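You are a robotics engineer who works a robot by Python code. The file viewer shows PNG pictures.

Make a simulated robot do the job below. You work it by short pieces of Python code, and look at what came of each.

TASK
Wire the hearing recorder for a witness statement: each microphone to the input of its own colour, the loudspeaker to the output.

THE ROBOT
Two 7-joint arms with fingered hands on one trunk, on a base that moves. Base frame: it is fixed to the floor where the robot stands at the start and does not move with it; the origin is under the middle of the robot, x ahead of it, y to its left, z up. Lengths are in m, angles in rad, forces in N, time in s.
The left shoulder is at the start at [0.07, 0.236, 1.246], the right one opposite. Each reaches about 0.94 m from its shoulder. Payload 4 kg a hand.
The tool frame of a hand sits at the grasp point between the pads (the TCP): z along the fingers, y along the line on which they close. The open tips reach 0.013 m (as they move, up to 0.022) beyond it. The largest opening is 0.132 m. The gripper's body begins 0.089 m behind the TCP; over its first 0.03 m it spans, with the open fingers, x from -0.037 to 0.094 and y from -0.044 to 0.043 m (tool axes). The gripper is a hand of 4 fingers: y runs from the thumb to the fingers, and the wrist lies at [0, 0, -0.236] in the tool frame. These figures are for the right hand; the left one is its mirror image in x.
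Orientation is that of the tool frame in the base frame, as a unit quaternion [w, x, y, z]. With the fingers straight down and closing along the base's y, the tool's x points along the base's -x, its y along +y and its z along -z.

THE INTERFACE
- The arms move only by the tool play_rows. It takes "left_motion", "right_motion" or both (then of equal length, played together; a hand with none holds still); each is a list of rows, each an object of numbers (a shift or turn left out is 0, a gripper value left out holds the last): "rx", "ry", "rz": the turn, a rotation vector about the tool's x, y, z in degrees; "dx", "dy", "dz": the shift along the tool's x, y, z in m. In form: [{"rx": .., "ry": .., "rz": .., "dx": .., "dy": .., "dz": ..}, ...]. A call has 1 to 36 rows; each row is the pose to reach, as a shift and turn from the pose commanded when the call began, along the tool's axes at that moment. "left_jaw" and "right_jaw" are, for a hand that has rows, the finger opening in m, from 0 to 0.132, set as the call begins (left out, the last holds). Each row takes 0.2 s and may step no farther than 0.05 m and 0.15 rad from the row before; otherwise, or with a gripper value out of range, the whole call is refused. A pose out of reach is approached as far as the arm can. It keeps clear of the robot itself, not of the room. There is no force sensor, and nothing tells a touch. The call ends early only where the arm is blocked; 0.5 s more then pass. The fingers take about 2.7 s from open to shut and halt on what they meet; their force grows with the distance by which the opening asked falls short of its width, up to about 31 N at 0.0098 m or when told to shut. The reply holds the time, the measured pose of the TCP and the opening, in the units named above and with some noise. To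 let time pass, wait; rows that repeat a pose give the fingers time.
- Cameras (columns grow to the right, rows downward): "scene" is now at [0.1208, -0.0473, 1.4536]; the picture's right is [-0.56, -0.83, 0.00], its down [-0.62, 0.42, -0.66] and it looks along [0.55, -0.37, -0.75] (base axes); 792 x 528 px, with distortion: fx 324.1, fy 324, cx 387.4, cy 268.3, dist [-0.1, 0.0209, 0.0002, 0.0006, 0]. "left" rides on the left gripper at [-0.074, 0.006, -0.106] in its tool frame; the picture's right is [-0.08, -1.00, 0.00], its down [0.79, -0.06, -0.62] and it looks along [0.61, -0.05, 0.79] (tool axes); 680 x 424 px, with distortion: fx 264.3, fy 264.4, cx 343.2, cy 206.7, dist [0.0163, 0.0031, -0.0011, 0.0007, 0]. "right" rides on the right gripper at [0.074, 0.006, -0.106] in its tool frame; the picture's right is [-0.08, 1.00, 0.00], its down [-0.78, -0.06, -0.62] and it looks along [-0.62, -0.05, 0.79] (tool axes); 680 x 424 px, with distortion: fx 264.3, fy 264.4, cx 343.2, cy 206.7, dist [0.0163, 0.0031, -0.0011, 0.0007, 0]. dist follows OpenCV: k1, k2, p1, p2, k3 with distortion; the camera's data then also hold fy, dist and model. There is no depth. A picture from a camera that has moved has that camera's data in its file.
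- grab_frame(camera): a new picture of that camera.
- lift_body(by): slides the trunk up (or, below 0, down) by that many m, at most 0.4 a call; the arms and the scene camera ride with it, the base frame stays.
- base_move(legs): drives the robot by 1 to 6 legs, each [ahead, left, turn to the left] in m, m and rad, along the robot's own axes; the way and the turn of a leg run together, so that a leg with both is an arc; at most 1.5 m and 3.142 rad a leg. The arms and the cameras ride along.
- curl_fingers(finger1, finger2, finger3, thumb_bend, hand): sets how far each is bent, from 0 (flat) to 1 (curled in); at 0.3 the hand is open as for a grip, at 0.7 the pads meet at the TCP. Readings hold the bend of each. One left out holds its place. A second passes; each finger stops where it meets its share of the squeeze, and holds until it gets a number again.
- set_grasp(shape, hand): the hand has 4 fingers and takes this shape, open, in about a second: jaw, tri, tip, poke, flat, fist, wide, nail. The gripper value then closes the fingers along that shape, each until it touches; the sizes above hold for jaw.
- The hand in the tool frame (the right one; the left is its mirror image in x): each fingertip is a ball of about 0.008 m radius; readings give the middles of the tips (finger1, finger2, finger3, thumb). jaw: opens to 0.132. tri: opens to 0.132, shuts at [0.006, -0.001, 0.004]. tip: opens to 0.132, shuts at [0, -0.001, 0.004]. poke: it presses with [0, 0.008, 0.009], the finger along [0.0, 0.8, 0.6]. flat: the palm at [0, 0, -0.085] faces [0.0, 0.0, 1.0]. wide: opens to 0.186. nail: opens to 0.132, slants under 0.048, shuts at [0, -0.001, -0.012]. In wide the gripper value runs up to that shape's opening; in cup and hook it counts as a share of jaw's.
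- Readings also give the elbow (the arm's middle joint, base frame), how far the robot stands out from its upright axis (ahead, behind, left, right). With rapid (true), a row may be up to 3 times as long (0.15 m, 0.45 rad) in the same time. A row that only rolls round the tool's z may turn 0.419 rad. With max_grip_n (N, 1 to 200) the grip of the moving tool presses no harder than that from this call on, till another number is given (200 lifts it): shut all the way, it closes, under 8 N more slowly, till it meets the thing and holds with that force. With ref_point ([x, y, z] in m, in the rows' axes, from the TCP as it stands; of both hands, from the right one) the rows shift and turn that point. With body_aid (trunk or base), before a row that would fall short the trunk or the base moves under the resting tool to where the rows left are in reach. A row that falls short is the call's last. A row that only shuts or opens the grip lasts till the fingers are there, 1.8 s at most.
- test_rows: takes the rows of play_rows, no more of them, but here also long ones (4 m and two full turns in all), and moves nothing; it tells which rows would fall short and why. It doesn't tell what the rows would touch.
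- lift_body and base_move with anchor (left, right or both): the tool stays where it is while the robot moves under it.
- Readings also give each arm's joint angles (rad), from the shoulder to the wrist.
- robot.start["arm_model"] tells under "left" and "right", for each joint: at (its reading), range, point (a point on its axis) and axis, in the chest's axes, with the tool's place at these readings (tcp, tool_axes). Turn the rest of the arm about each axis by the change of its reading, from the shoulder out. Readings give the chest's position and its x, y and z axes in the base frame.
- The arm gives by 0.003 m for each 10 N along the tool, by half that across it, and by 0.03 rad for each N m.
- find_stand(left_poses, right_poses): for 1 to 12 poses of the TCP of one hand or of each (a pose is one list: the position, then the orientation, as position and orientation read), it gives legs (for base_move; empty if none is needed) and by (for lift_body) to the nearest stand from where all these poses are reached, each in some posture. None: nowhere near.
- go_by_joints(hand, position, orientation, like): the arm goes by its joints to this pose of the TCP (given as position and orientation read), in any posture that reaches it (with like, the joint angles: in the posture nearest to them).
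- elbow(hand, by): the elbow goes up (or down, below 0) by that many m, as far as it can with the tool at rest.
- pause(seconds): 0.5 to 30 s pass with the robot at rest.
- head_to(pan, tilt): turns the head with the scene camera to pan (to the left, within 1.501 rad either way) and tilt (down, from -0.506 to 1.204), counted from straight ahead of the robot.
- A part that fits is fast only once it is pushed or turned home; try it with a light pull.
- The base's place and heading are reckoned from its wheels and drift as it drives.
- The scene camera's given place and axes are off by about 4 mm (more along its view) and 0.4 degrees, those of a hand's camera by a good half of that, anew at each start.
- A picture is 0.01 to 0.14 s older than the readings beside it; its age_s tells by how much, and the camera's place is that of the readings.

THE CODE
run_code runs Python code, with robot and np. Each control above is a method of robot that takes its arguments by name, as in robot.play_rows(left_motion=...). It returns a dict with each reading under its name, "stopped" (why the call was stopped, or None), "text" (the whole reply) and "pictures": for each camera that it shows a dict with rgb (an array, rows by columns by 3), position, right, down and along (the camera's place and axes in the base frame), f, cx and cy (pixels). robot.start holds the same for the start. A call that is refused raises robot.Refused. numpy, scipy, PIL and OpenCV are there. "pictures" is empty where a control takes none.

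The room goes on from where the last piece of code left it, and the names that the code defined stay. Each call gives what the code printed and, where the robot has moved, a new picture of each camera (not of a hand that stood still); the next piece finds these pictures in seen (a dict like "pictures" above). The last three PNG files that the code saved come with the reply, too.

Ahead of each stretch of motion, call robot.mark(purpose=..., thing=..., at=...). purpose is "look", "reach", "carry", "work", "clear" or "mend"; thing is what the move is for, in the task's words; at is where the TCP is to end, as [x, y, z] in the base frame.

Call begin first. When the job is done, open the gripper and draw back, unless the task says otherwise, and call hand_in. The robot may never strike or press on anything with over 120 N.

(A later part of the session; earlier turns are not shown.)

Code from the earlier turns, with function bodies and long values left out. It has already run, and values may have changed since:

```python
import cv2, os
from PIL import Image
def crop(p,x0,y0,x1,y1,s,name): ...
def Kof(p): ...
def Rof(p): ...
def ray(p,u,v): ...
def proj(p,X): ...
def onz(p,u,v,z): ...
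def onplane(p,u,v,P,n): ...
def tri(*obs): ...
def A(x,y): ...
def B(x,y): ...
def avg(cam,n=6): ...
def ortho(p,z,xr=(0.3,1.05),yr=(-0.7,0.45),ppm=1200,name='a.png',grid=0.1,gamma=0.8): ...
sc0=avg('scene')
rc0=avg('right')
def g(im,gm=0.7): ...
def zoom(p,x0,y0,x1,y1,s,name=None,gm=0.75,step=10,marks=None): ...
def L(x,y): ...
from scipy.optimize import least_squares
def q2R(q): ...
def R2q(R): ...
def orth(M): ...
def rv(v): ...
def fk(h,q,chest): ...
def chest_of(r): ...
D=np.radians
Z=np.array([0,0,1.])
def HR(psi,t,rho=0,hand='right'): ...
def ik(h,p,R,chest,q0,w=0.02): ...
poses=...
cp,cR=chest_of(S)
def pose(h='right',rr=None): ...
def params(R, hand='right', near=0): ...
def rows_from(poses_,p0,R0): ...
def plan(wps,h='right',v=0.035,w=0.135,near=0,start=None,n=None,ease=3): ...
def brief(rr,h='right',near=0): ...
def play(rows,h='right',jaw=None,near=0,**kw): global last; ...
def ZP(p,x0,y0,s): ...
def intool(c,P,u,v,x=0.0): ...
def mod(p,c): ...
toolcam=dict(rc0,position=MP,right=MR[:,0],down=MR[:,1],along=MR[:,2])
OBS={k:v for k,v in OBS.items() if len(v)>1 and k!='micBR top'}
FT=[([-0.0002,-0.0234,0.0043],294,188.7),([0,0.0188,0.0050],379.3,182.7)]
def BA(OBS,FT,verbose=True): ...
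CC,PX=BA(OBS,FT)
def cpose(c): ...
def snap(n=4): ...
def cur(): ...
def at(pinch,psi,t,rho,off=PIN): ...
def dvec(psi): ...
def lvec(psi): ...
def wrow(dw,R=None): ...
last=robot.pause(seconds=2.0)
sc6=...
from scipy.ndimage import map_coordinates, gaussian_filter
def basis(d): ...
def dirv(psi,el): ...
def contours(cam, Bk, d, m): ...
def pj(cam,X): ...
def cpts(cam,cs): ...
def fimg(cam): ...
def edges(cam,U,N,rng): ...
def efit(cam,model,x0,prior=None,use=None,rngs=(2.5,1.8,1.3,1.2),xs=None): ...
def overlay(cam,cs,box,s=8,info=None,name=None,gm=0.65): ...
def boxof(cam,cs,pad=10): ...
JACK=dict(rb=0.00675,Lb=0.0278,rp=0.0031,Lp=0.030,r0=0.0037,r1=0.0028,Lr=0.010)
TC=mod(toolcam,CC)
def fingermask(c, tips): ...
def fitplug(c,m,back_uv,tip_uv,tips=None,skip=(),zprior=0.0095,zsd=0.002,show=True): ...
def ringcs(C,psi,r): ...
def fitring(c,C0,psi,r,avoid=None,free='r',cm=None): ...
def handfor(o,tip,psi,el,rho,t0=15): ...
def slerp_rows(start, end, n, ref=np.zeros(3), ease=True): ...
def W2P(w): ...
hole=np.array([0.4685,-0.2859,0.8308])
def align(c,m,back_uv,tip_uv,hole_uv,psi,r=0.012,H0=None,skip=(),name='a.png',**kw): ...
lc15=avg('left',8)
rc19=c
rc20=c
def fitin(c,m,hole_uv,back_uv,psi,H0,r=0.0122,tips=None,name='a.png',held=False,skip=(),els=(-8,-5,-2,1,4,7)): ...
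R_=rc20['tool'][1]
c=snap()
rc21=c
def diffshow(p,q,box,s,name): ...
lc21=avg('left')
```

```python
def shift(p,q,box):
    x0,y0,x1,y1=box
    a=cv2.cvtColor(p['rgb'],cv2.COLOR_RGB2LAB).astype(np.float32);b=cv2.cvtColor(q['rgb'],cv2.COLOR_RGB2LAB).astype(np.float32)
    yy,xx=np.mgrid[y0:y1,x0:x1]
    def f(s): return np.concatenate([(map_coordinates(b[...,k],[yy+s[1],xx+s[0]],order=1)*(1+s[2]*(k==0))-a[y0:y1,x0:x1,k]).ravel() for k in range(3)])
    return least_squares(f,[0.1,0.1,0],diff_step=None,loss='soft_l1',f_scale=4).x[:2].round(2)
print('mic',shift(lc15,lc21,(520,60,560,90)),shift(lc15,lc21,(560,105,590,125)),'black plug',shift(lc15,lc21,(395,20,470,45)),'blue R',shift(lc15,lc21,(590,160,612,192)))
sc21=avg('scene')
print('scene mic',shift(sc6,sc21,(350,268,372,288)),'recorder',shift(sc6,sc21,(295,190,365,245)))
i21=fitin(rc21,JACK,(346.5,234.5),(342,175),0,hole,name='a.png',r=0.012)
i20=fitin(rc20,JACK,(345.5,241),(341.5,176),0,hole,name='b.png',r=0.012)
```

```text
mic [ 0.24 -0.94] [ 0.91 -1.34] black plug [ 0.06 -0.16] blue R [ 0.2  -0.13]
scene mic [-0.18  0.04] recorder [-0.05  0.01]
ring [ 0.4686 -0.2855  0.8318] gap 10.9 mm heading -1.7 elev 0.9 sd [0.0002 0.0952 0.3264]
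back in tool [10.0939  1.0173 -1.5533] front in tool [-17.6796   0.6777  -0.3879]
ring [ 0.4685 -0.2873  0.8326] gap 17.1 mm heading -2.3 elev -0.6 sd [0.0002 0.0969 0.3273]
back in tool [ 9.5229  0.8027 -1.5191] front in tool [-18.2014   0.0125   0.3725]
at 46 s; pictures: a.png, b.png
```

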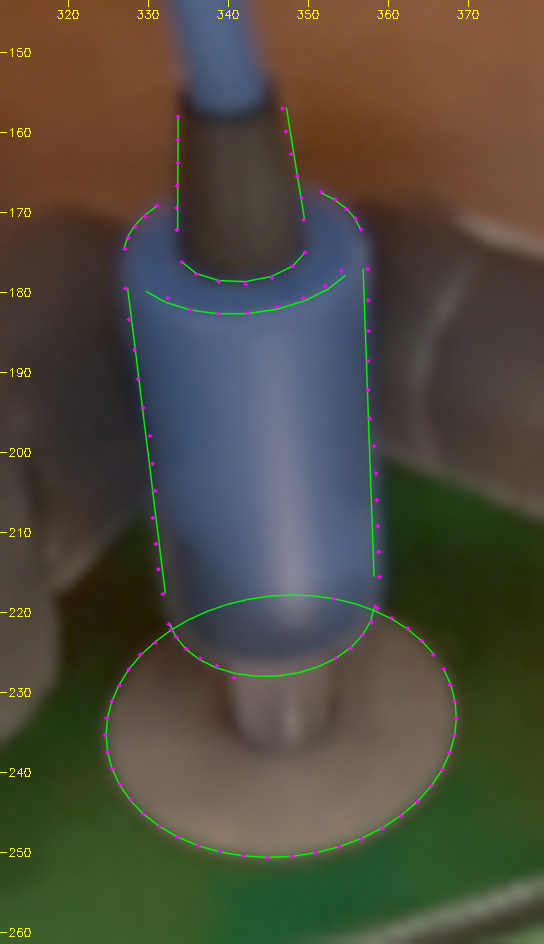

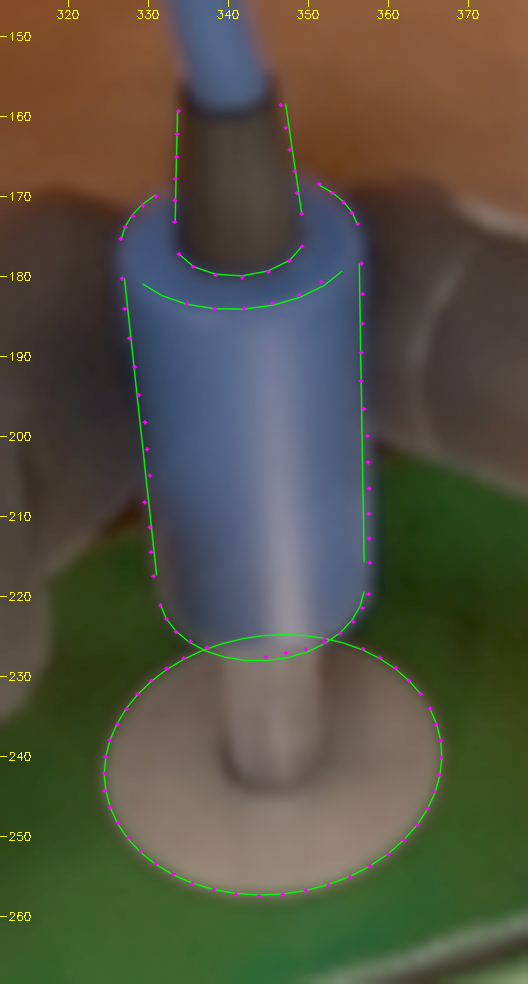

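```python
R_=rc21['tool'][1]
play([wrow([0.002,-0.0008,0.0003],R_),wrow([0.005,-0.001,0.0005],R_),wrow([0.008,-0.001,0.0005],R_),wrow([0.011,-0.001,0.0005],R_)])
c=snap();rc22=c;print(c['tool'][0],params(c['tool'][1]))
zoom(c,270,120,410,260,8,'a.png')
lc22=avg('left');diffshow(lc15,lc22,(480,50,680,230),3,'b.png')
print('mic',shift(lc15,lc22,(520,60,560,90)),shift(lc15,lc22,(560,105,590,125)),'black plug',shift(lc15,lc22,(395,20,470,45)))
```

```text
t 47.5 stopped None right [ 0.4521 -0.2888  0.8285] [-0.6  3.6 17.8] w 0.0077 q [1.66, 1.183, -2.061, 1.984, -0.918, 0.045, 0.777] elbow [0.2269, -0.5497, 1.2407] chest [0.004, -0.0031, 1.2415]
  tips [[0.0236, 0.0885, -0.0005], [-0.0002, 0.0098, 0.004], [-0.0228, 0.0779, 0.0041], [-0.0001, -0.0097, 0.0025]] [0.15, 0.69, 0.27, 0.68]
  > right joints allow a turn about the tool's z of: [2.269, -3.84]
[ 0.4519 -0.2874  0.8292] [-0.7692  3.4646 17.8118]
mic [0.24 0.11] [-3.14  8.99] black plug [-0.14  0.06]
at 47 s; pictures: scene, right, a.png, b.png
```

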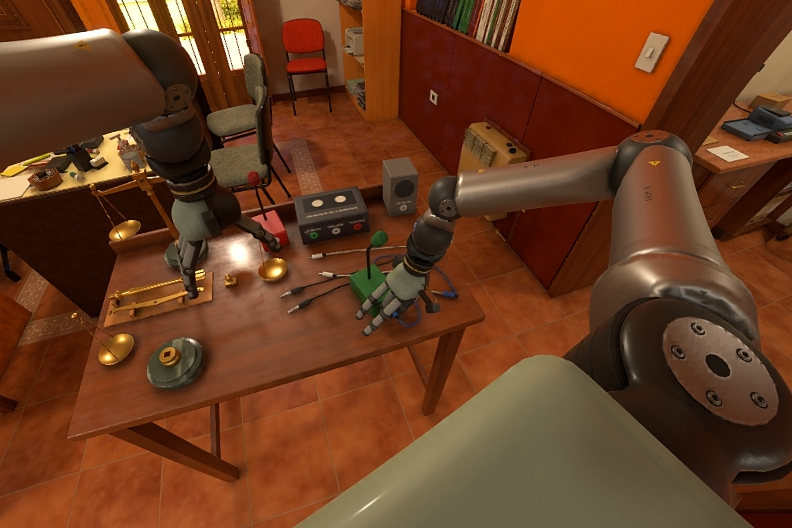

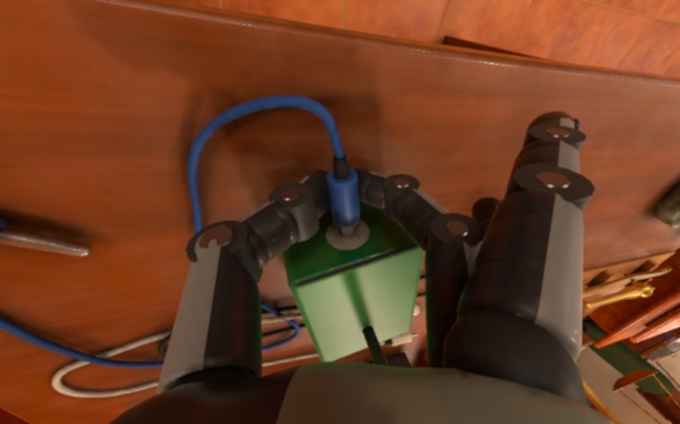

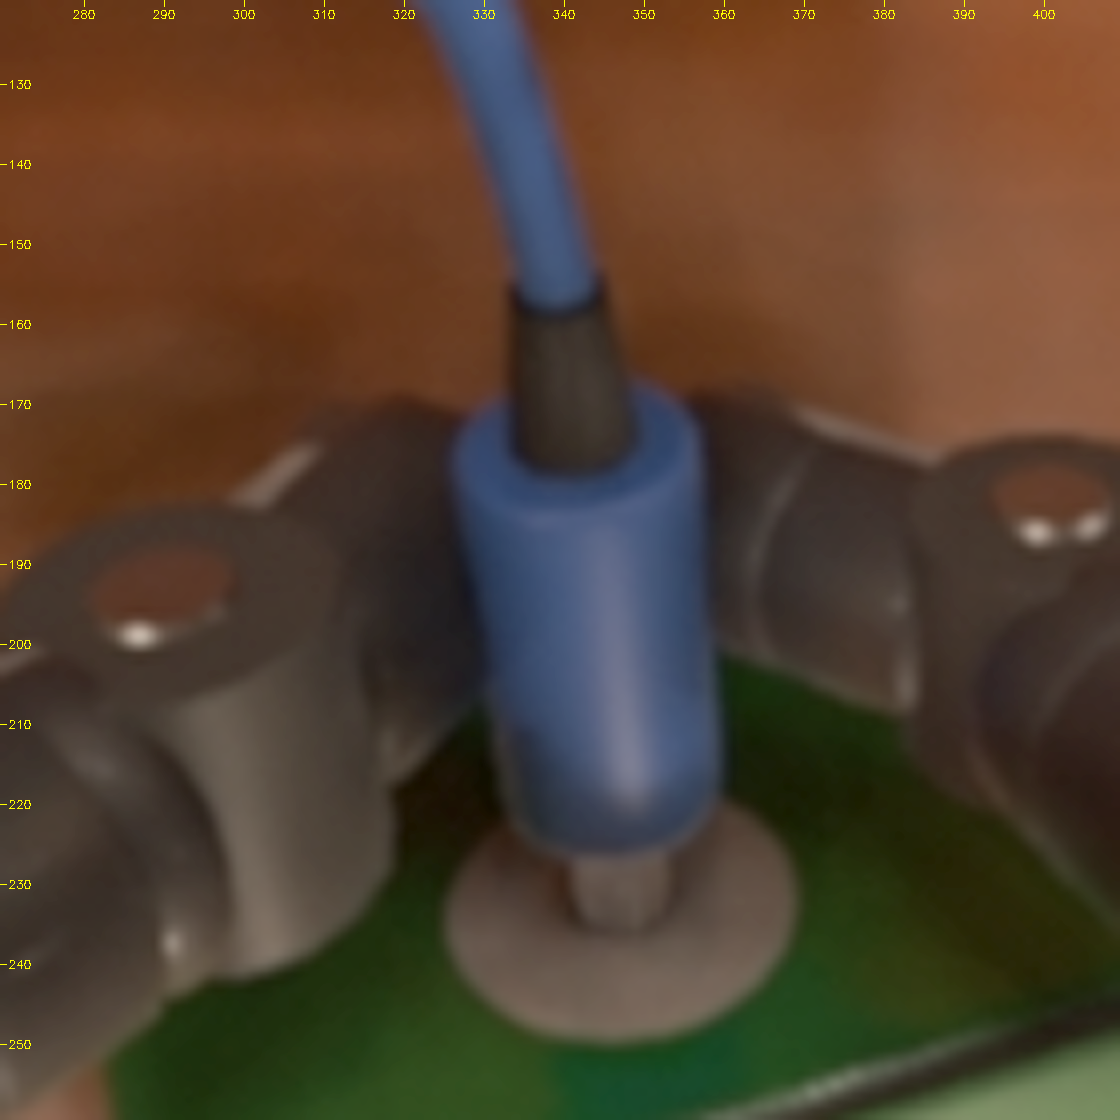

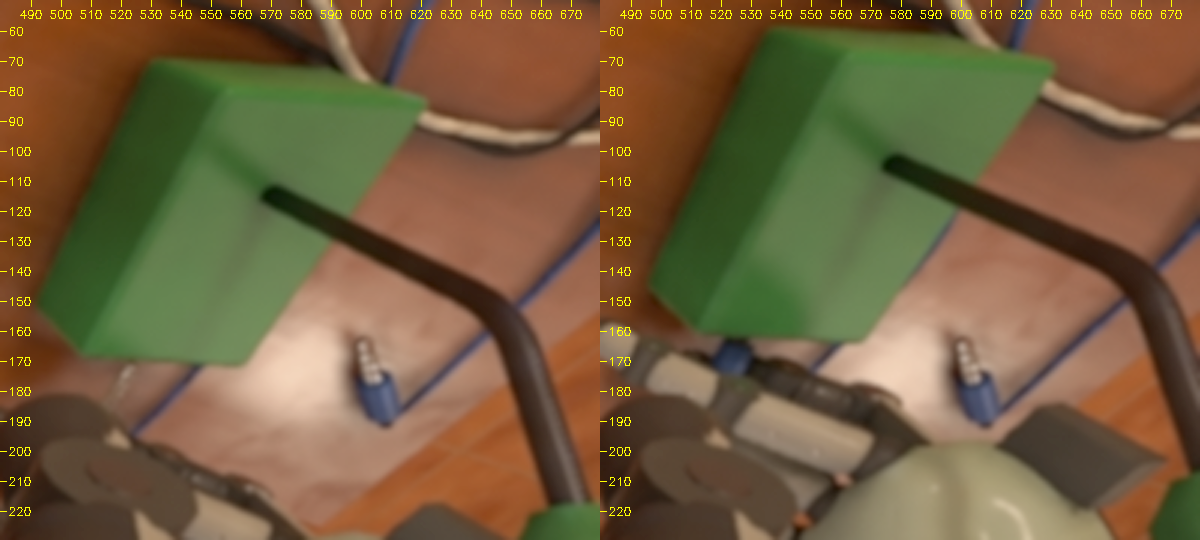

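```python
print(pj(TC,np.array([[0.0001,-0.0759,0.0036],[-0.0002,0.0741,0.0047]])))
robot.mark(purpose='mend',thing='plug of the blue lead in the green microphone',at=[0.452,-0.289,0.836])
R_=rc22['tool'][1];up=-R_[:,2]
b_=np.array([-0.0045,0,0])
play([wrow(b_*0.6,R_),wrow(b_,R_),wrow(b_,R_),wrow(b_+up*0.003,R_),wrow(b_+up*0.006,R_)],jaw=0.021)
c=snap();rc23=c;print(c['tool'][0],params(c['tool'][1]))
zoom(c,270,120,410,260,8,'a.png')
```

```text
[[191.0131 195.3954]
 [495.8249 175.6754]]
t 49.0 stopped None right [ 0.451  -0.2894  0.8358] [-0.8  3.9 17.8] w 0.0221 q [1.672, 1.203, -2.053, 2.005, -0.934, 0.044, 0.782] elbow [0.2214, -0.5492, 1.2444] chest [0.0043, -0.0029, 1.2416]
  tips [[0.0233, 0.0994, -0.0092], [0.0001, 0.0189, 0.0051], [-0.0232, 0.0995, -0.0098], [0.0, -0.0199, 0.0031]] [0.04, 0.63, 0.04, 0.63]
  > right joints allow a turn about the tool's z of: [2.269, -3.84]
[ 0.4501 -0.2881  0.8369] [-0.8066  3.7836 17.8287]
at 49 s; pictures: scene, right, a.png
```

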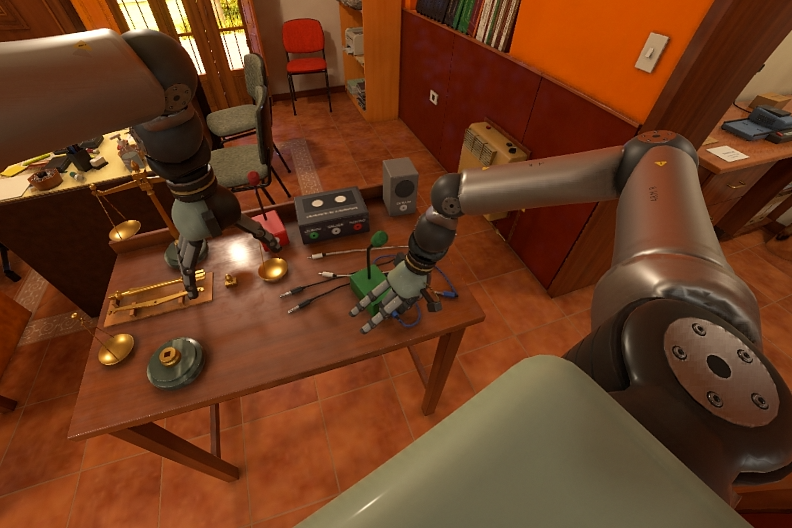

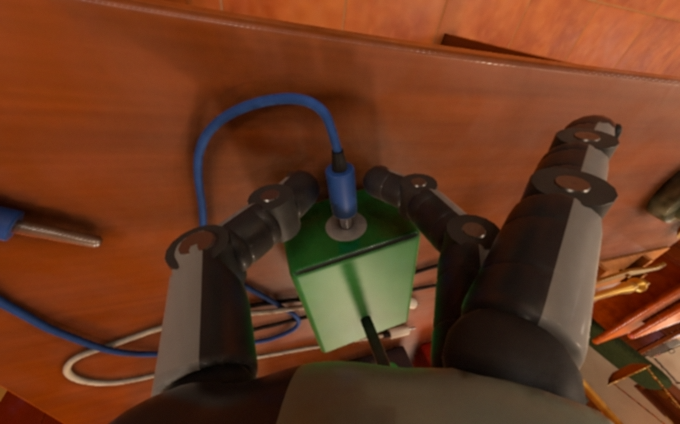

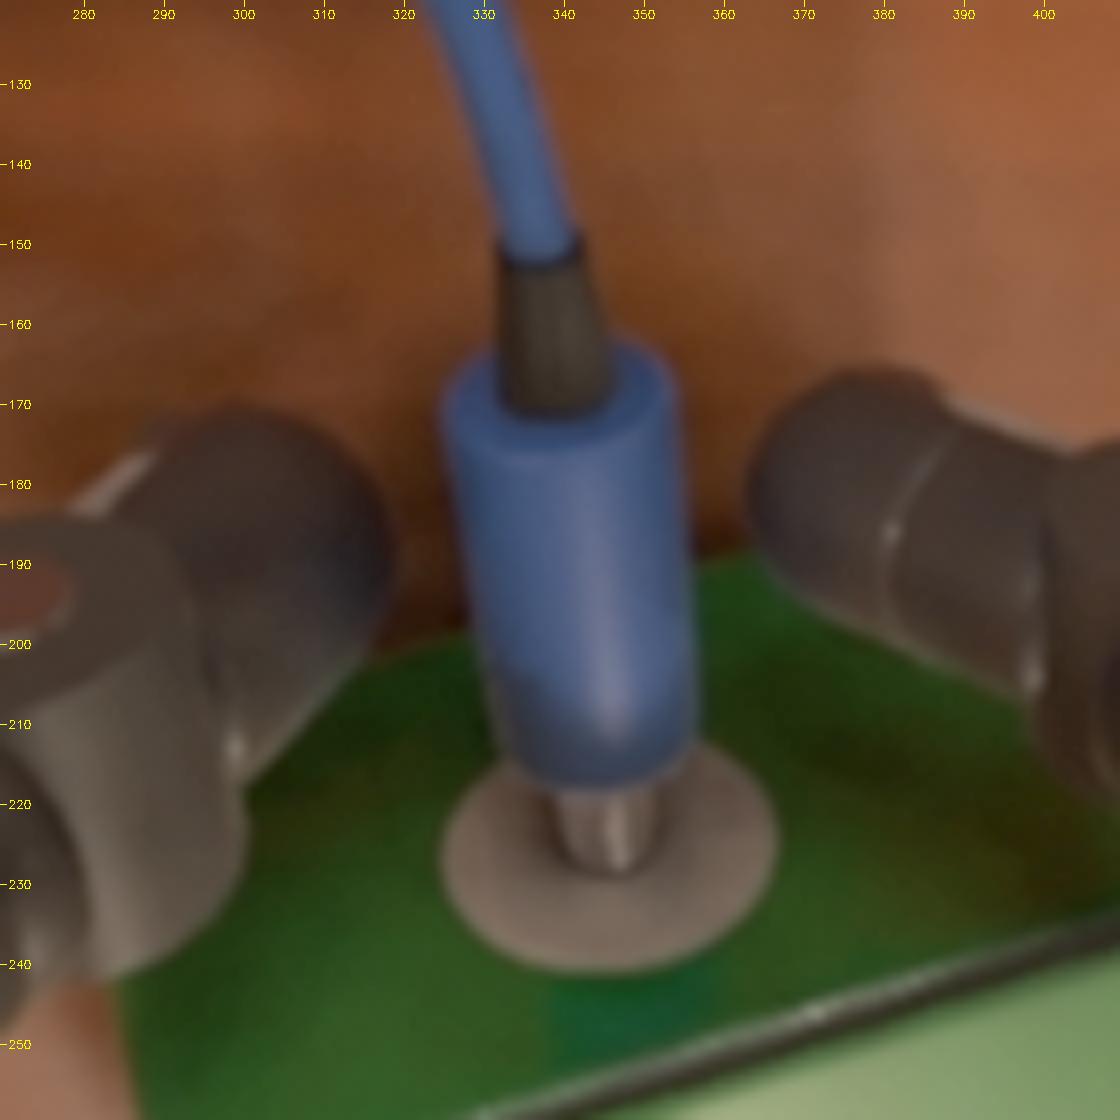

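```python
FT2=FT+[([0.0001,-0.0759,0.0036],194,195.5),([-0.0002,0.0741,0.0047],491.7,174)]*2
CC2,PX2=BA(OBS,FT2)
play([dict(dx=0.0)],jaw=0.0,max_grip_n=25)
c=snap();rc24=c;print(c['tool'][0],params(c['tool'][1]))
diffshow(rc23,rc24,(300,130,390,260),7,'a.png')
```

```text
mount [ 2.0154  0.193  -1.6551] [-0.2137 -0.1443  0.0336] sd [0.5416 0.4481 0.5163] cost 10.25071512942609 40
Ltip [ 0.4531 -0.3676  0.8069] [0.7679 0.5192 0.9784]
Lback [ 0.508  -0.3769  0.8065] [0.663 0.526 1.016]
Lrel [ 0.5174 -0.3784  0.8067] [0.6394 0.5316 1.0296]
Rtip [ 0.4427 -0.4221  0.8074] [0.7222 0.481  1.0217]
Rback [ 0.498  -0.4291  0.8065] [0.6041 0.4061 0.9382]
Rrel [ 0.5076 -0.4303  0.8069] [0.5792 0.4083 0.9362]
t 50.8 stopped None right [ 0.4516 -0.2904  0.8354] [-0.8  3.8 17.8] w 0.009 q [1.67, 1.201, -2.053, 2.004, -0.934, 0.044, 0.782] elbow [0.2217, -0.5484, 1.24] chest [0.006, -0.0026, 1.2413]
  tips [[0.0231, 0.0839, 0.0014], [0.0, 0.0104, 0.0046], [-0.0222, 0.0835, 0.001], [0.0008, -0.0121, 0.0029]] [0.21, 0.68, 0.2, 0.67]
  > right joints allow a turn about the tool's z of: [2.269, -3.84]
[ 0.4497 -0.289   0.8354] [-0.8853  3.7037 17.6965]
at 51 s; pictures: scene, right, a.png
```

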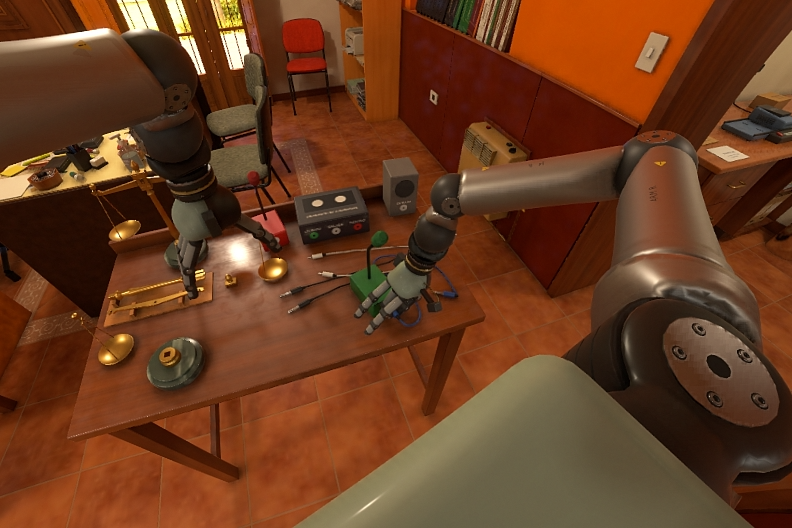

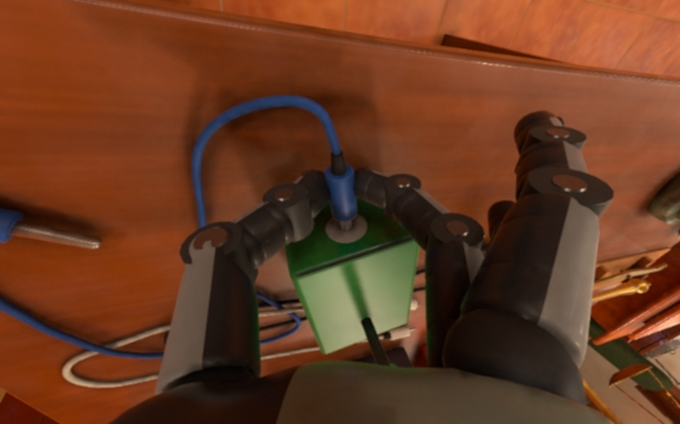

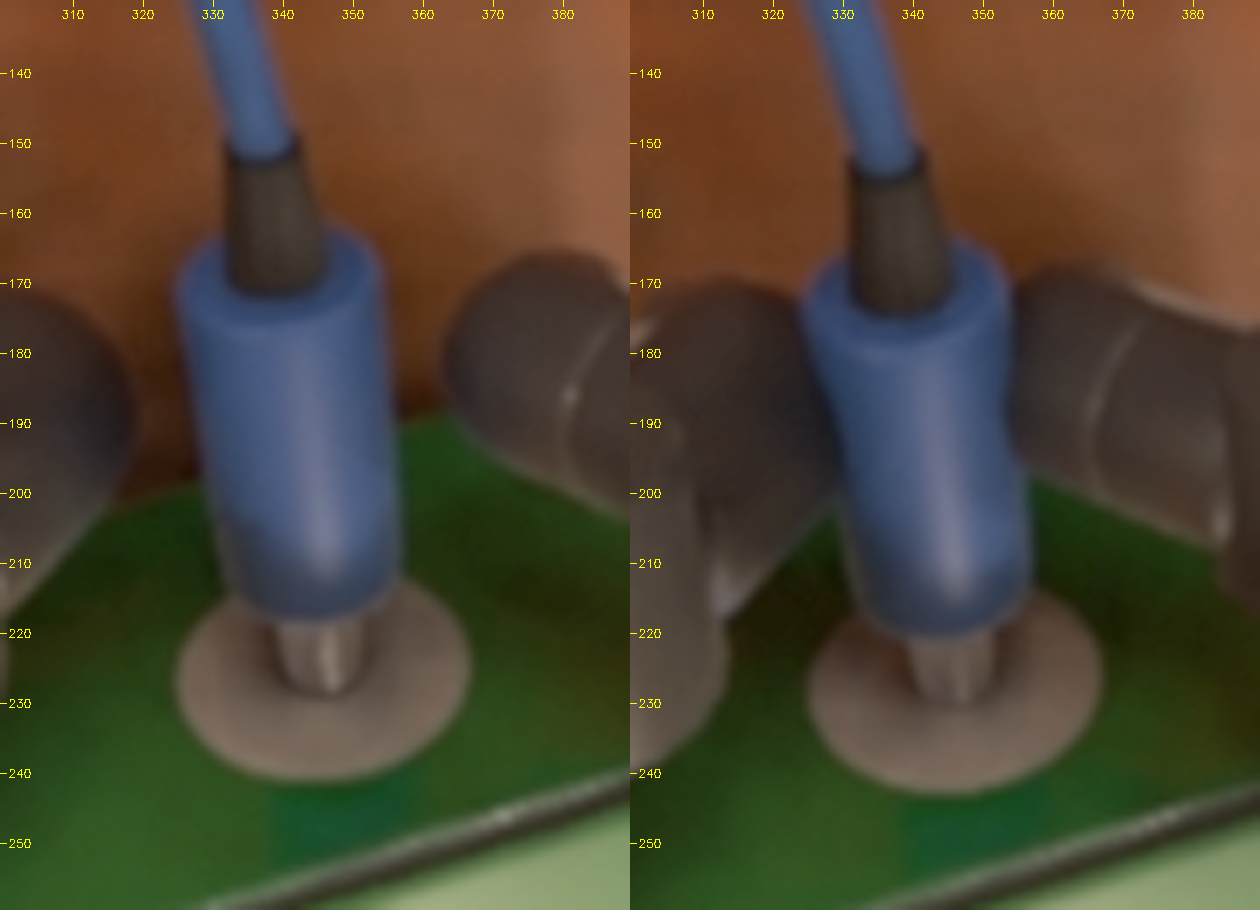

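```python
CC=CC2;PX=PX2;TC=mod(toolcam,CC)
robot.mark(purpose='work',thing='plug of the blue lead into the green microphone',at=[0.462,-0.29,0.835])
R_=rc24['tool'][1]
play([wrow([0.002*k,0,0],R_) for k in range(1,5)])
c=snap();rc25=c;print(c['tool'][0],params(c['tool'][1]))
diffshow(rc24,rc25,(300,130,390,260),7,'a.png')
lc25=avg('left');diffshow(lc22,lc25,(480,50,680,230),3,'b.png')
```

```text
t 52.0 stopped None right [ 0.4563 -0.291   0.8365] [-0.9  3.5 17.6] w 0.0091 q [1.669, 1.187, -2.047, 1.979, -0.941, 0.059, 0.778] elbow [0.2275, -0.5473, 1.2422] chest [0.0036, -0.003, 1.2411]
  tips [[0.0226, 0.0774, 0.0029], [0.0, 0.0104, 0.0046], [-0.023, 0.0792, 0.0032], [0.0008, -0.0121, 0.0029]] [0.26, 0.68, 0.26, 0.67]
  > right joints allow a turn about the tool's z of: [2.269, -3.84]
[ 0.4555 -0.2911  0.8376] [-0.8666  3.5613 17.7222]
at 52 s; pictures: scene, right, a.png, b.png
```

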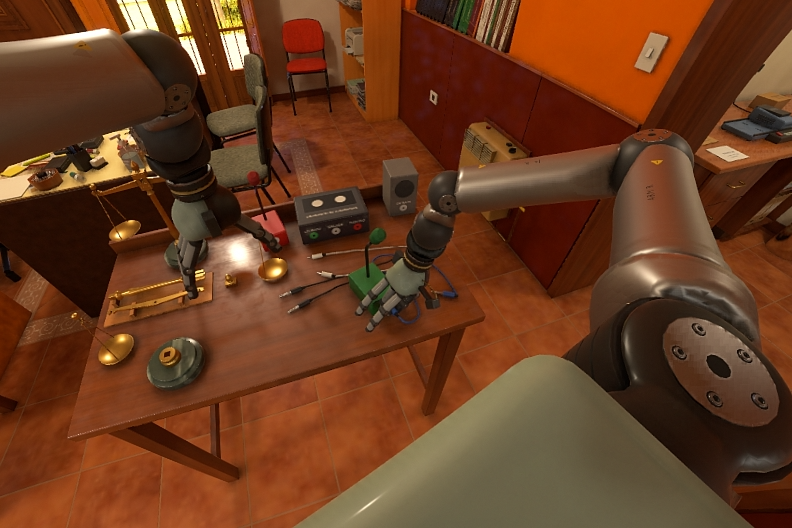

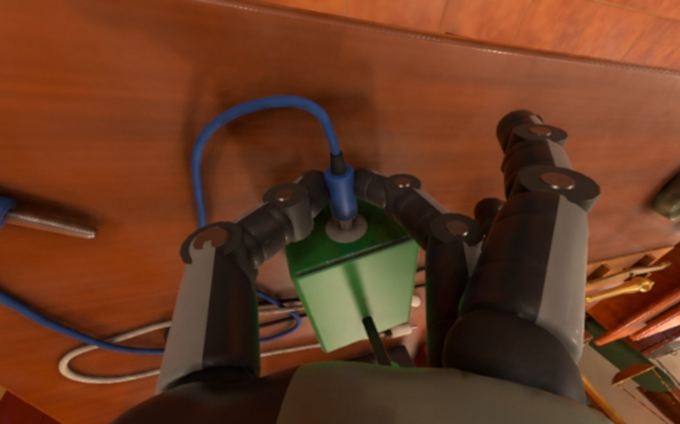

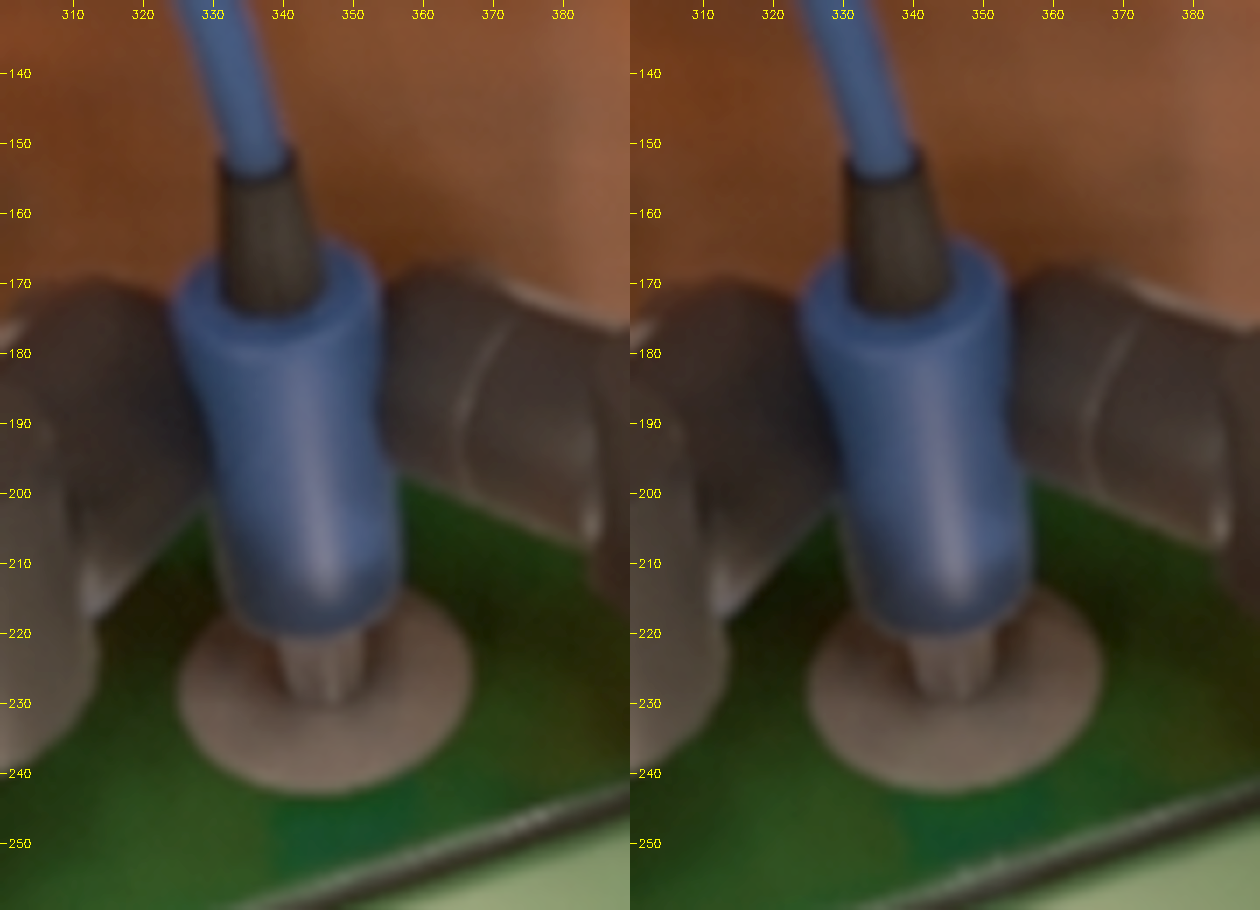

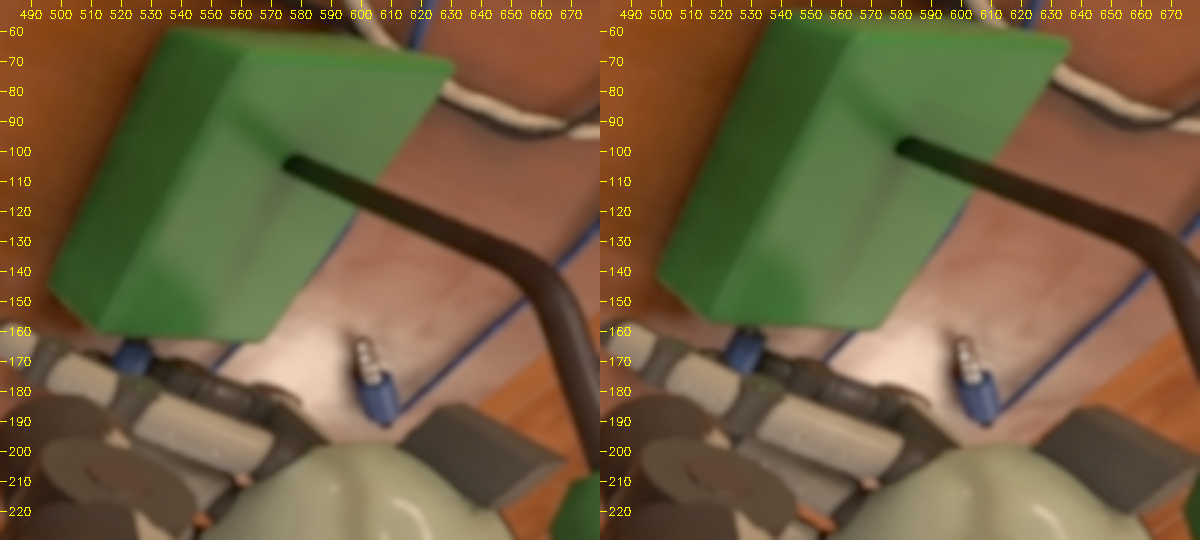

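```python
for n,uv in (('right front leg foot',(427,415)),('left front leg foot',(236,480)),('R stretcher',(415,365)),('L stretcher',(217,440))): print(n,onz(sc0,*uv,0.0),onz(sc0,*uv,0.15))
print('rail foot',onz(sc0,*A(690,305)[1:],0.8),onz(sc0,*A(300,420)[1:],0.8),onz(sc0,118,255,0.8),'top',onz(sc0,*A(690,248)[1:],0.85),onz(sc0,*A(270,325)[1:],0.85))
def chest_at(x,y,th,dz=0): 
    R=rv(Z*D(th));return np.array([x,y,dz])+R@cp,R@cR
def LR(psi,t,rho): return HR(psi,t,rho,'left')
Lposes={'gmic back':([0.63,-0.30,0.845],180,12,20),'rec top':([0.85,-0.27,0.89],-16,20,-25),'rec back':([0.90,-0.32,0.87],-16,10,-25),'spk top':([0.80,-0.55,0.95],-50,35,0),'rmic':([0.92,-0.15,0.86],-20,20,0)}
Rposes={k:poses[k] for k in ('Wf pick','Kf pick','Kn pick','out','grin','spk','rmic')}
Rposes['gmic']=([0.456,-0.29,0.835],0,4,18);Rposes['BR']=([0.43,-0.44,0.815],90,15,2)
for st in ((0.145,-0.03,-25),(0.17,-0.02,-16),(0.2,-0.03,-20)):
    chs=chest_at(*st);print(st)
    for k,(p,ps_,t,ro) in Rposes.items():
        qq=np.array([1.2,0.8,-1.4,1.2,-0.8,0.3,0.0]);qq[6]-=D(ps_)*0.7
        q,e,er,pts=ik('right',np.array(p),HR(ps_,t,ro),chs,qq);print('  R %9s'%k,q.round(2),'%.3f %.3f'%(e,er),pts[3].round(2))
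    for k,(p,ps_,t,ro) in Lposes.items():
        qq=np.array([1.5,0.3,-1.7,1.2,-1.1,0.4,-1.87]);qq[6]+=D(ps_%360-180)
        q,e,er,pts=ik('left',np.array(p),LR(ps_,t,ro),chs,qq);print('  L %9s'%k,q.round(2),'%.3f %.3f'%(e,er),pts[3].round(2),pts[4].round(2))
print(params(pose('left')[1],'left',180))
```

```text
right front leg foot [ 0.3886 -0.4355  0.    ] [ 0.361  -0.3955  0.15  ]
left front leg foot [0.5985 0.3526 0.    ] [0.5492 0.3114 0.15  ]
R stretcher [ 0.6057 -0.5335  0.    ] [ 0.5557 -0.4834  0.15  ]
L stretcher [0.7887 0.3733 0.    ] [0.7198 0.3299 0.15  ]
rail foot [ 0.8899 -0.4863  0.8   ] [ 0.9275 -0.2237  0.8   ] [1.1007 0.2709 0.8   ] top [ 0.883  -0.4846  0.85  ] [ 0.9614 -0.2292  0.85  ]
(0.145, -0.03, -25)
  R   Wf pick [ 1.46 -0.11 -2.12  0.63 -0.87  0.73 -0.73] 0.000 0.000 [ 0.44 -0.36  1.19]
  R   Kf pick [ 1.44 -0.01 -1.89  1.08 -0.99  0.41 -0.78] 0.000 0.000 [ 0.43 -0.39  1.19]
  R   Kn pick [ 1.44  0.12 -1.86  1.35 -0.98  0.3  -0.72] 0.000 0.000 [ 0.42 -0.43  1.19]
  R       out [ 1.09  0.45 -1.32  1.29 -0.76 -0.13  0.54] 0.000 0.000 [ 0.32 -0.51  1.1 ]
  R      grin [ 1.08  0.33 -1.32  1.25 -0.75 -0.22  0.57] 0.000 0.000 [ 0.35 -0.48  1.09]
  R       spk [ 1.3   0.52 -1.49  1.01 -0.92 -0.13  0.29] 0.000 0.000 [ 0.32 -0.53  1.16]
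  R      rmic [ 1.22  0.02 -1.49  0.84 -0.77  0.11  0.41] 0.000 0.000 [ 0.41 -0.39  1.13]
  R      gmic [ 1.46  0.79 -1.83  2.11 -1.03 -0.08  0.83] 0.000 0.000 [ 0.25 -0.59  1.21]
  R        BR [ 1.53  0.97 -1.93  1.87 -1.12  0.11 -1.12] 0.000 0.000 [ 0.19 -0.61  1.23]
  L gmic back [ 1.5   0.29 -1.82  1.4  -0.95  0.19 -1.6 ] 0.000 0.000 [0.65 0.07 1.21] [ 0.68 -0.19  1.14]
  L   rec top [ 1.4   0.44 -1.54  1.17 -0.91 -0.12  0.88] 0.000 0.000 [0.65 0.13 1.19] [ 0.79 -0.12  1.16]
  L  rec back [ 1.45 -0.09 -2.56  0.24 -0.3   0.92  1.44] 0.001 0.002 [ 0.6  -0.03  1.18] [ 0.82 -0.19  1.12]
  L   spk top [ 1.62 -0.39 -2.27  0.46 -0.62  0.26  0.79] 0.031 0.077 [ 0.53 -0.12  1.24] [ 0.65 -0.36  1.19]
  L      rmic [ 1.49  0.38 -1.74  0.93 -1.09 -0.16  0.64] 0.000 0.000 [0.65 0.11 1.21] [ 0.83 -0.11  1.16]
(0.17, -0.02, -16)
  R   Wf pick [ 1.43  0.34 -1.83  1.1  -0.98  0.38 -0.73] 0.000 0.000 [ 0.47 -0.44  1.19]
  R   Kf pick [ 1.43  0.33 -1.83  1.43 -0.97  0.25 -0.67] 0.000 0.000 [ 0.47 -0.44  1.19]
  R   Kn pick [ 1.41  0.43 -1.82  1.64 -0.97  0.16 -0.63] 0.000 0.000 [ 0.45 -0.47  1.19]
  R       out [ 0.96  0.77 -1.23  1.56 -0.73 -0.19  0.61] 0.000 0.000 [ 0.33 -0.54  1.1 ]
  R      grin [ 0.97  0.64 -1.24  1.54 -0.73 -0.29  0.65] 0.000 0.000 [ 0.36 -0.51  1.09]
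  R       spk [ 1.23  0.88 -1.45  1.33 -0.9  -0.19  0.38] 0.000 0.000 [ 0.33 -0.57  1.17]
  R      rmic [ 1.12  0.38 -1.37  1.25 -0.77 -0.06  0.49] 0.000 0.000 [ 0.43 -0.45  1.11]
  R      gmic [ 1.33  1.11 -1.72  2.29 -1.07 -0.17  0.82] 0.000 0.000 [ 0.26 -0.6   1.2 ]
  R        BR [ 1.35  1.31 -1.75  2.03 -1.17  0.04 -1.17] 0.000 0.000 [ 0.19 -0.61  1.21]
  L gmic back [ 1.5   0.03 -1.83  1.25 -0.96  0.24 -1.62] 0.000 0.000 [0.63 0.07 1.21] [ 0.68 -0.19  1.14]
  L   rec top [ 1.41  0.18 -1.55  1.02 -0.92 -0.1   0.85] 0.000 0.000 [0.64 0.12 1.19] [ 0.79 -0.12  1.16]
  L  rec back [ 1.44 -0.28 -2.56  0.22 -0.32  0.87  1.44] 0.016 0.039 [ 0.58 -0.01  1.18] [ 0.8  -0.17  1.12]
  L   spk top [ 1.25 -0.39 -1.06  0.58 -0.68 -0.66 -0.32] 0.061 0.145 [ 0.55 -0.05  1.16] [ 0.68 -0.29  1.16]
  L      rmic [ 1.46  0.1  -1.69  0.73 -1.11 -0.16  0.55] 0.000 0.000 [0.64 0.09 1.2 ] [ 0.83 -0.11  1.16]
(0.2, -0.03, -20)
  R   Wf pick [ 1.43  0.3  -1.82  1.19 -0.98  0.34 -0.69] 0.000 0.000 [ 0.48 -0.46  1.19]
  R   Kf pick [ 1.42  0.27 -1.83  1.49 -0.97  0.22 -0.64] 0.000 0.000 [ 0.48 -0.45  1.19]
  R   Kn pick [ 1.41  0.36 -1.83  1.69 -0.97  0.13 -0.59] 0.000 0.000 [ 0.46 -0.48  1.18]
  R       out [ 0.96  0.72 -1.25  1.62 -0.73 -0.23  0.61] 0.000 0.000 [ 0.33 -0.55  1.09]
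  R      grin [ 0.97  0.59 -1.26  1.6  -0.74 -0.34  0.66] 0.000 0.000 [ 0.37 -0.52  1.08]
  R       spk [ 1.24  0.85 -1.47  1.41 -0.91 -0.22  0.41] 0.000 0.000 [ 0.33 -0.58  1.17]
  R      rmic [ 1.11  0.34 -1.39  1.32 -0.77 -0.11  0.51] 0.000 0.000 [ 0.44 -0.46  1.1 ]
  R      gmic [ 1.35  1.04 -1.76  2.33 -1.07 -0.2   0.85] 0.000 0.000 [ 0.27 -0.61  1.19]
  R        BR [ 1.38  1.27 -1.79  2.08 -1.17  0.01 -1.15] 0.000 0.000 [ 0.19 -0.62  1.21]
  L gmic back [ 1.49  0.18 -1.81  1.48 -0.95  0.13 -1.51] 0.000 0.000 [0.68 0.08 1.21] [ 0.69 -0.19  1.14]
  L   rec top [ 1.4   0.37 -1.57  1.31 -0.92 -0.19  0.99] 0.000 0.000 [0.69 0.14 1.19] [ 0.8  -0.12  1.16]
  L  rec back [ 1.52 -0.09 -2.12  0.49 -0.73  0.59  1.04] 0.000 0.000 [ 0.65 -0.    1.21] [ 0.84 -0.2   1.14]
  L   spk top [ 1.23 -0.39 -0.93  0.57 -0.7  -0.8  -0.39] 0.031 0.078 [ 0.57 -0.08  1.16] [ 0.71 -0.33  1.16]
  L      rmic [ 1.53  0.32 -1.81  1.13 -1.09 -0.18  0.8 ] 0.000 0.000 [0.69 0.13 1.22] [ 0.83 -0.11  1.16]
[180.       0.      -0.2292]
at 52 s; pictures: none, as the robot has not moved
```

```python
print('pan centre',tri((sc0,273.3,269.5),(rc0,586,236)))
print('apex near',onplane(rc0,632,296,[0.745,0,0],[1,0,0]),onplane(rc0,640,302,[0.745,0,0],[1,0,0]))
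pc=onz(sc0,117,350,0.815);print('other pan',pc,onplane(sc0,76,316,pc,[1,0,0]))
print('red head',tri(A(120,195),(rc0,612,394)))
robot.mark(purpose='mend',thing='green microphone, to steady it with the left hand',at=[0.63,-0.30,0.845])
R_=rc25['tool'][1]
play([wrow([-0.004,0,0],R_),wrow([-0.006,0,0],R_),wrow([-0.006,0,0],R_)],jaw=0.045)
```

```text
pan centre (array([ 0.7357, -0.1085,  0.8275]), [0.0067, 0.0067])
apex near [ 0.745  -0.1152  0.9322] [ 0.745  -0.1128  0.9419]
other pan [0.7302 0.289  0.815 ] [0.7302 0.2866 0.9529]
red head (array([ 0.8595, -0.153 ,  1.0217]), [0.0033, 0.0033])
t 53.7 stopped None right [ 0.4538 -0.2898  0.8371] [-0.9  3.8 17.6] w 0.0451 q [1.669, 1.199, -2.046, 1.997, -0.939, 0.047, 0.78] elbow [0.2255, -0.5496, 1.2405] chest [0.0038, -0.0015, 1.2423]
  tips [[0.0237, 0.0984, -0.009], [-0.0001, 0.0302, 0.0044], [-0.0227, 0.1023, -0.0114], [-0.0003, -0.0324, 0.0035]] [0.04, 0.57, 0.02, 0.56]
  > right joints allow a turn about the tool's z of: [2.269, -3.84]
at 54 s; pictures: scene, right
```

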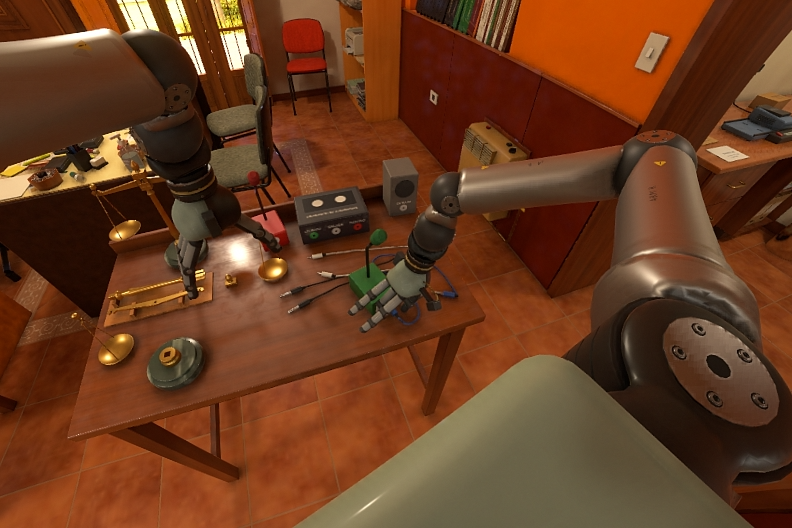

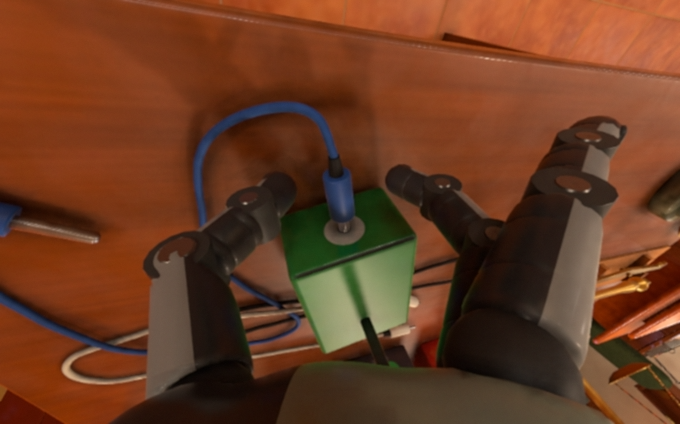

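```python
rc26=snap()
last=robot.base_move(legs=[[0.20,0.005,-0.349]],anchor='right');print(last['text'])
last=robot.head_to(pan=-0.12,tilt=0.92);brief(last);brief(last,'left',160)
```

```text
time: 58.4
left_position: [0.7174, -0.2363, 1.0607]
left_orientation: [-0.001, 0.165, 0.986, 0.001]
left_width: 0.132
left_shape: jaw
left_bend: [0.3, 0.3, 0.3, 0.3]
left_fingertips: [[-0.0229, 0.0738, 0.0047], [0.0002, 0.0738, 0.005], [0.0225, 0.0742, 0.0049], [-0.0001, -0.0763, 0.0038]]
left_joint angles: [2.046, 0.009, -1.892, 1.302, -1.4, 0.538, -1.878]
left_elbow: [0.6272, 0.0414, 1.3901]
right_position: [0.459, -0.2839, 0.8373]
right_orientation: [0.031, 0.006, 0.987, 0.155]
right_width: 0.0452
right_shape: tip
right_bend: [0.04, 0.57, 0.02, 0.56]
right_fingertips: [[0.0237, 0.0984, -0.009], [-0.0001, 0.0302, 0.0044], [-0.0227, 0.1023, -0.0114], [-0.0003, -0.0324, 0.0035]]
right_joint angles: [1.592, 1.0, -2.033, 2.367, -0.942, -0.176, 0.923]
right_elbow: [0.2968, -0.6045, 1.2308]
trunk travel left (down, up): [-0.72, 0.22]
robot x, y, heading: [0.1979, -0.0321, -0.332]
stands out: [0.659, 0.288, 0.299, 0.59]
chest position: [0.2014, -0.0316, 1.2407]
chest axes: [[0.9456, -0.3254, -0.003], [0.3254, 0.9456, 0.0012], [0.0024, -0.0021, 1.0]]
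head pan, tilt: [-0.593, 0.84]
t 59.7 stopped None right [ 0.4595 -0.2843  0.837 ] [-0.1  3.6 18. ] w 0.0452 q [1.592, 1.0, -2.033, 2.367, -0.942, -0.175, 0.923] elbow [0.2969, -0.6057, 1.2317] chest [0.2018, -0.032, 1.2406]
  tips [[0.0237, 0.0984, -0.009], [-0.0001, 0.0302, 0.0044], [-0.0227, 0.1023, -0.0114], [-0.0003, -0.0324, 0.0035]] [0.04, 0.57, 0.02, 0.56]
t 59.7 stopped None left [ 0.717  -0.2367  1.0597] [161.    0.1  -0.1] w 0.132 q [2.046, 0.009, -1.894, 1.302, -1.398, 0.539, -1.88] elbow [0.6272, 0.0414, 1.3901] chest [0.2018, -0.032, 1.2406]
  tips [[-0.0229, 0.0738, 0.0047], [0.0002, 0.0738, 0.005], [0.0225, 0.0742, 0.0049], [-0.0001, -0.0763, 0.0038]] [0.3, 0.3, 0.3, 0.3]
at 60 s; pictures: scene, right, left
```

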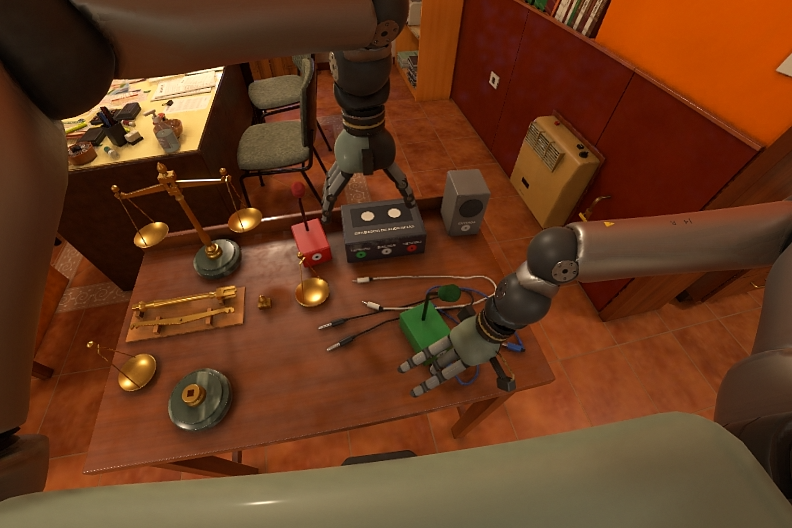

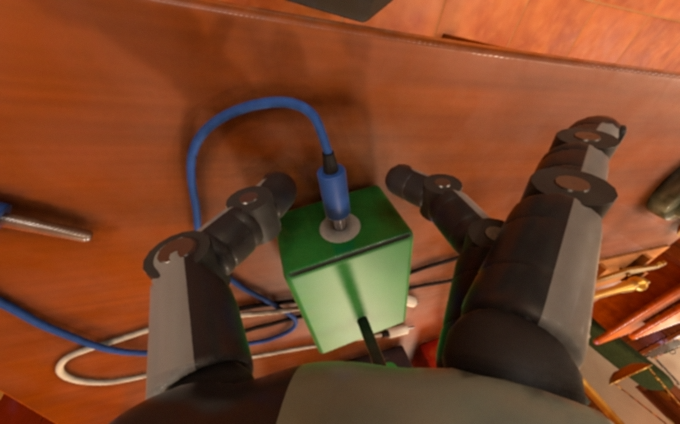

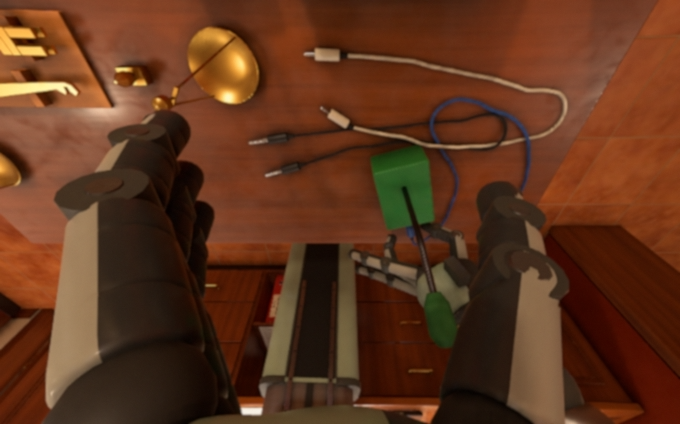

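```python
sc7=avg('scene',8);lc7=avg('left');rc27=snap()
ortho(sc7,0.807,xr=(0.35,1.05),yr=(-0.68,0.12),ppm=1500,name='a.png')
zoom(lc7,140,10,580,250,3,'b.png',step=20)
zoom(sc7,275,160,505,320,6,'c.png')
i27=fitin(rc27,JACK,(340.3,228.5),(332,174),0,[0.49,-0.28,0.83],r=0.012,name=None)
i26=fitin(rc26,JACK,(344.5,230),(338,176),0,[0.486,-0.288,0.83],r=0.012,name=None)
```

```text
ring [ 0.4874 -0.2857  0.8338] gap 12.8 mm heading 2.1 elev -6.1 sd [0.0002 0.0957 0.4355]
back in tool [11.4238 -3.6628 -2.1564] front in tool [-15.9507  -3.4947   2.6855]
ring [ 0.4828 -0.2895  0.8332] gap 15.3 mm heading 2.2 elev -9.4 sd [0.0003 0.104  0.4393]
back in tool [11.2273 -1.1235 -4.9677] front in tool [-15.7925  -1.0984   1.5724]
at 60 s; pictures: a.png, b.png, c.png
```

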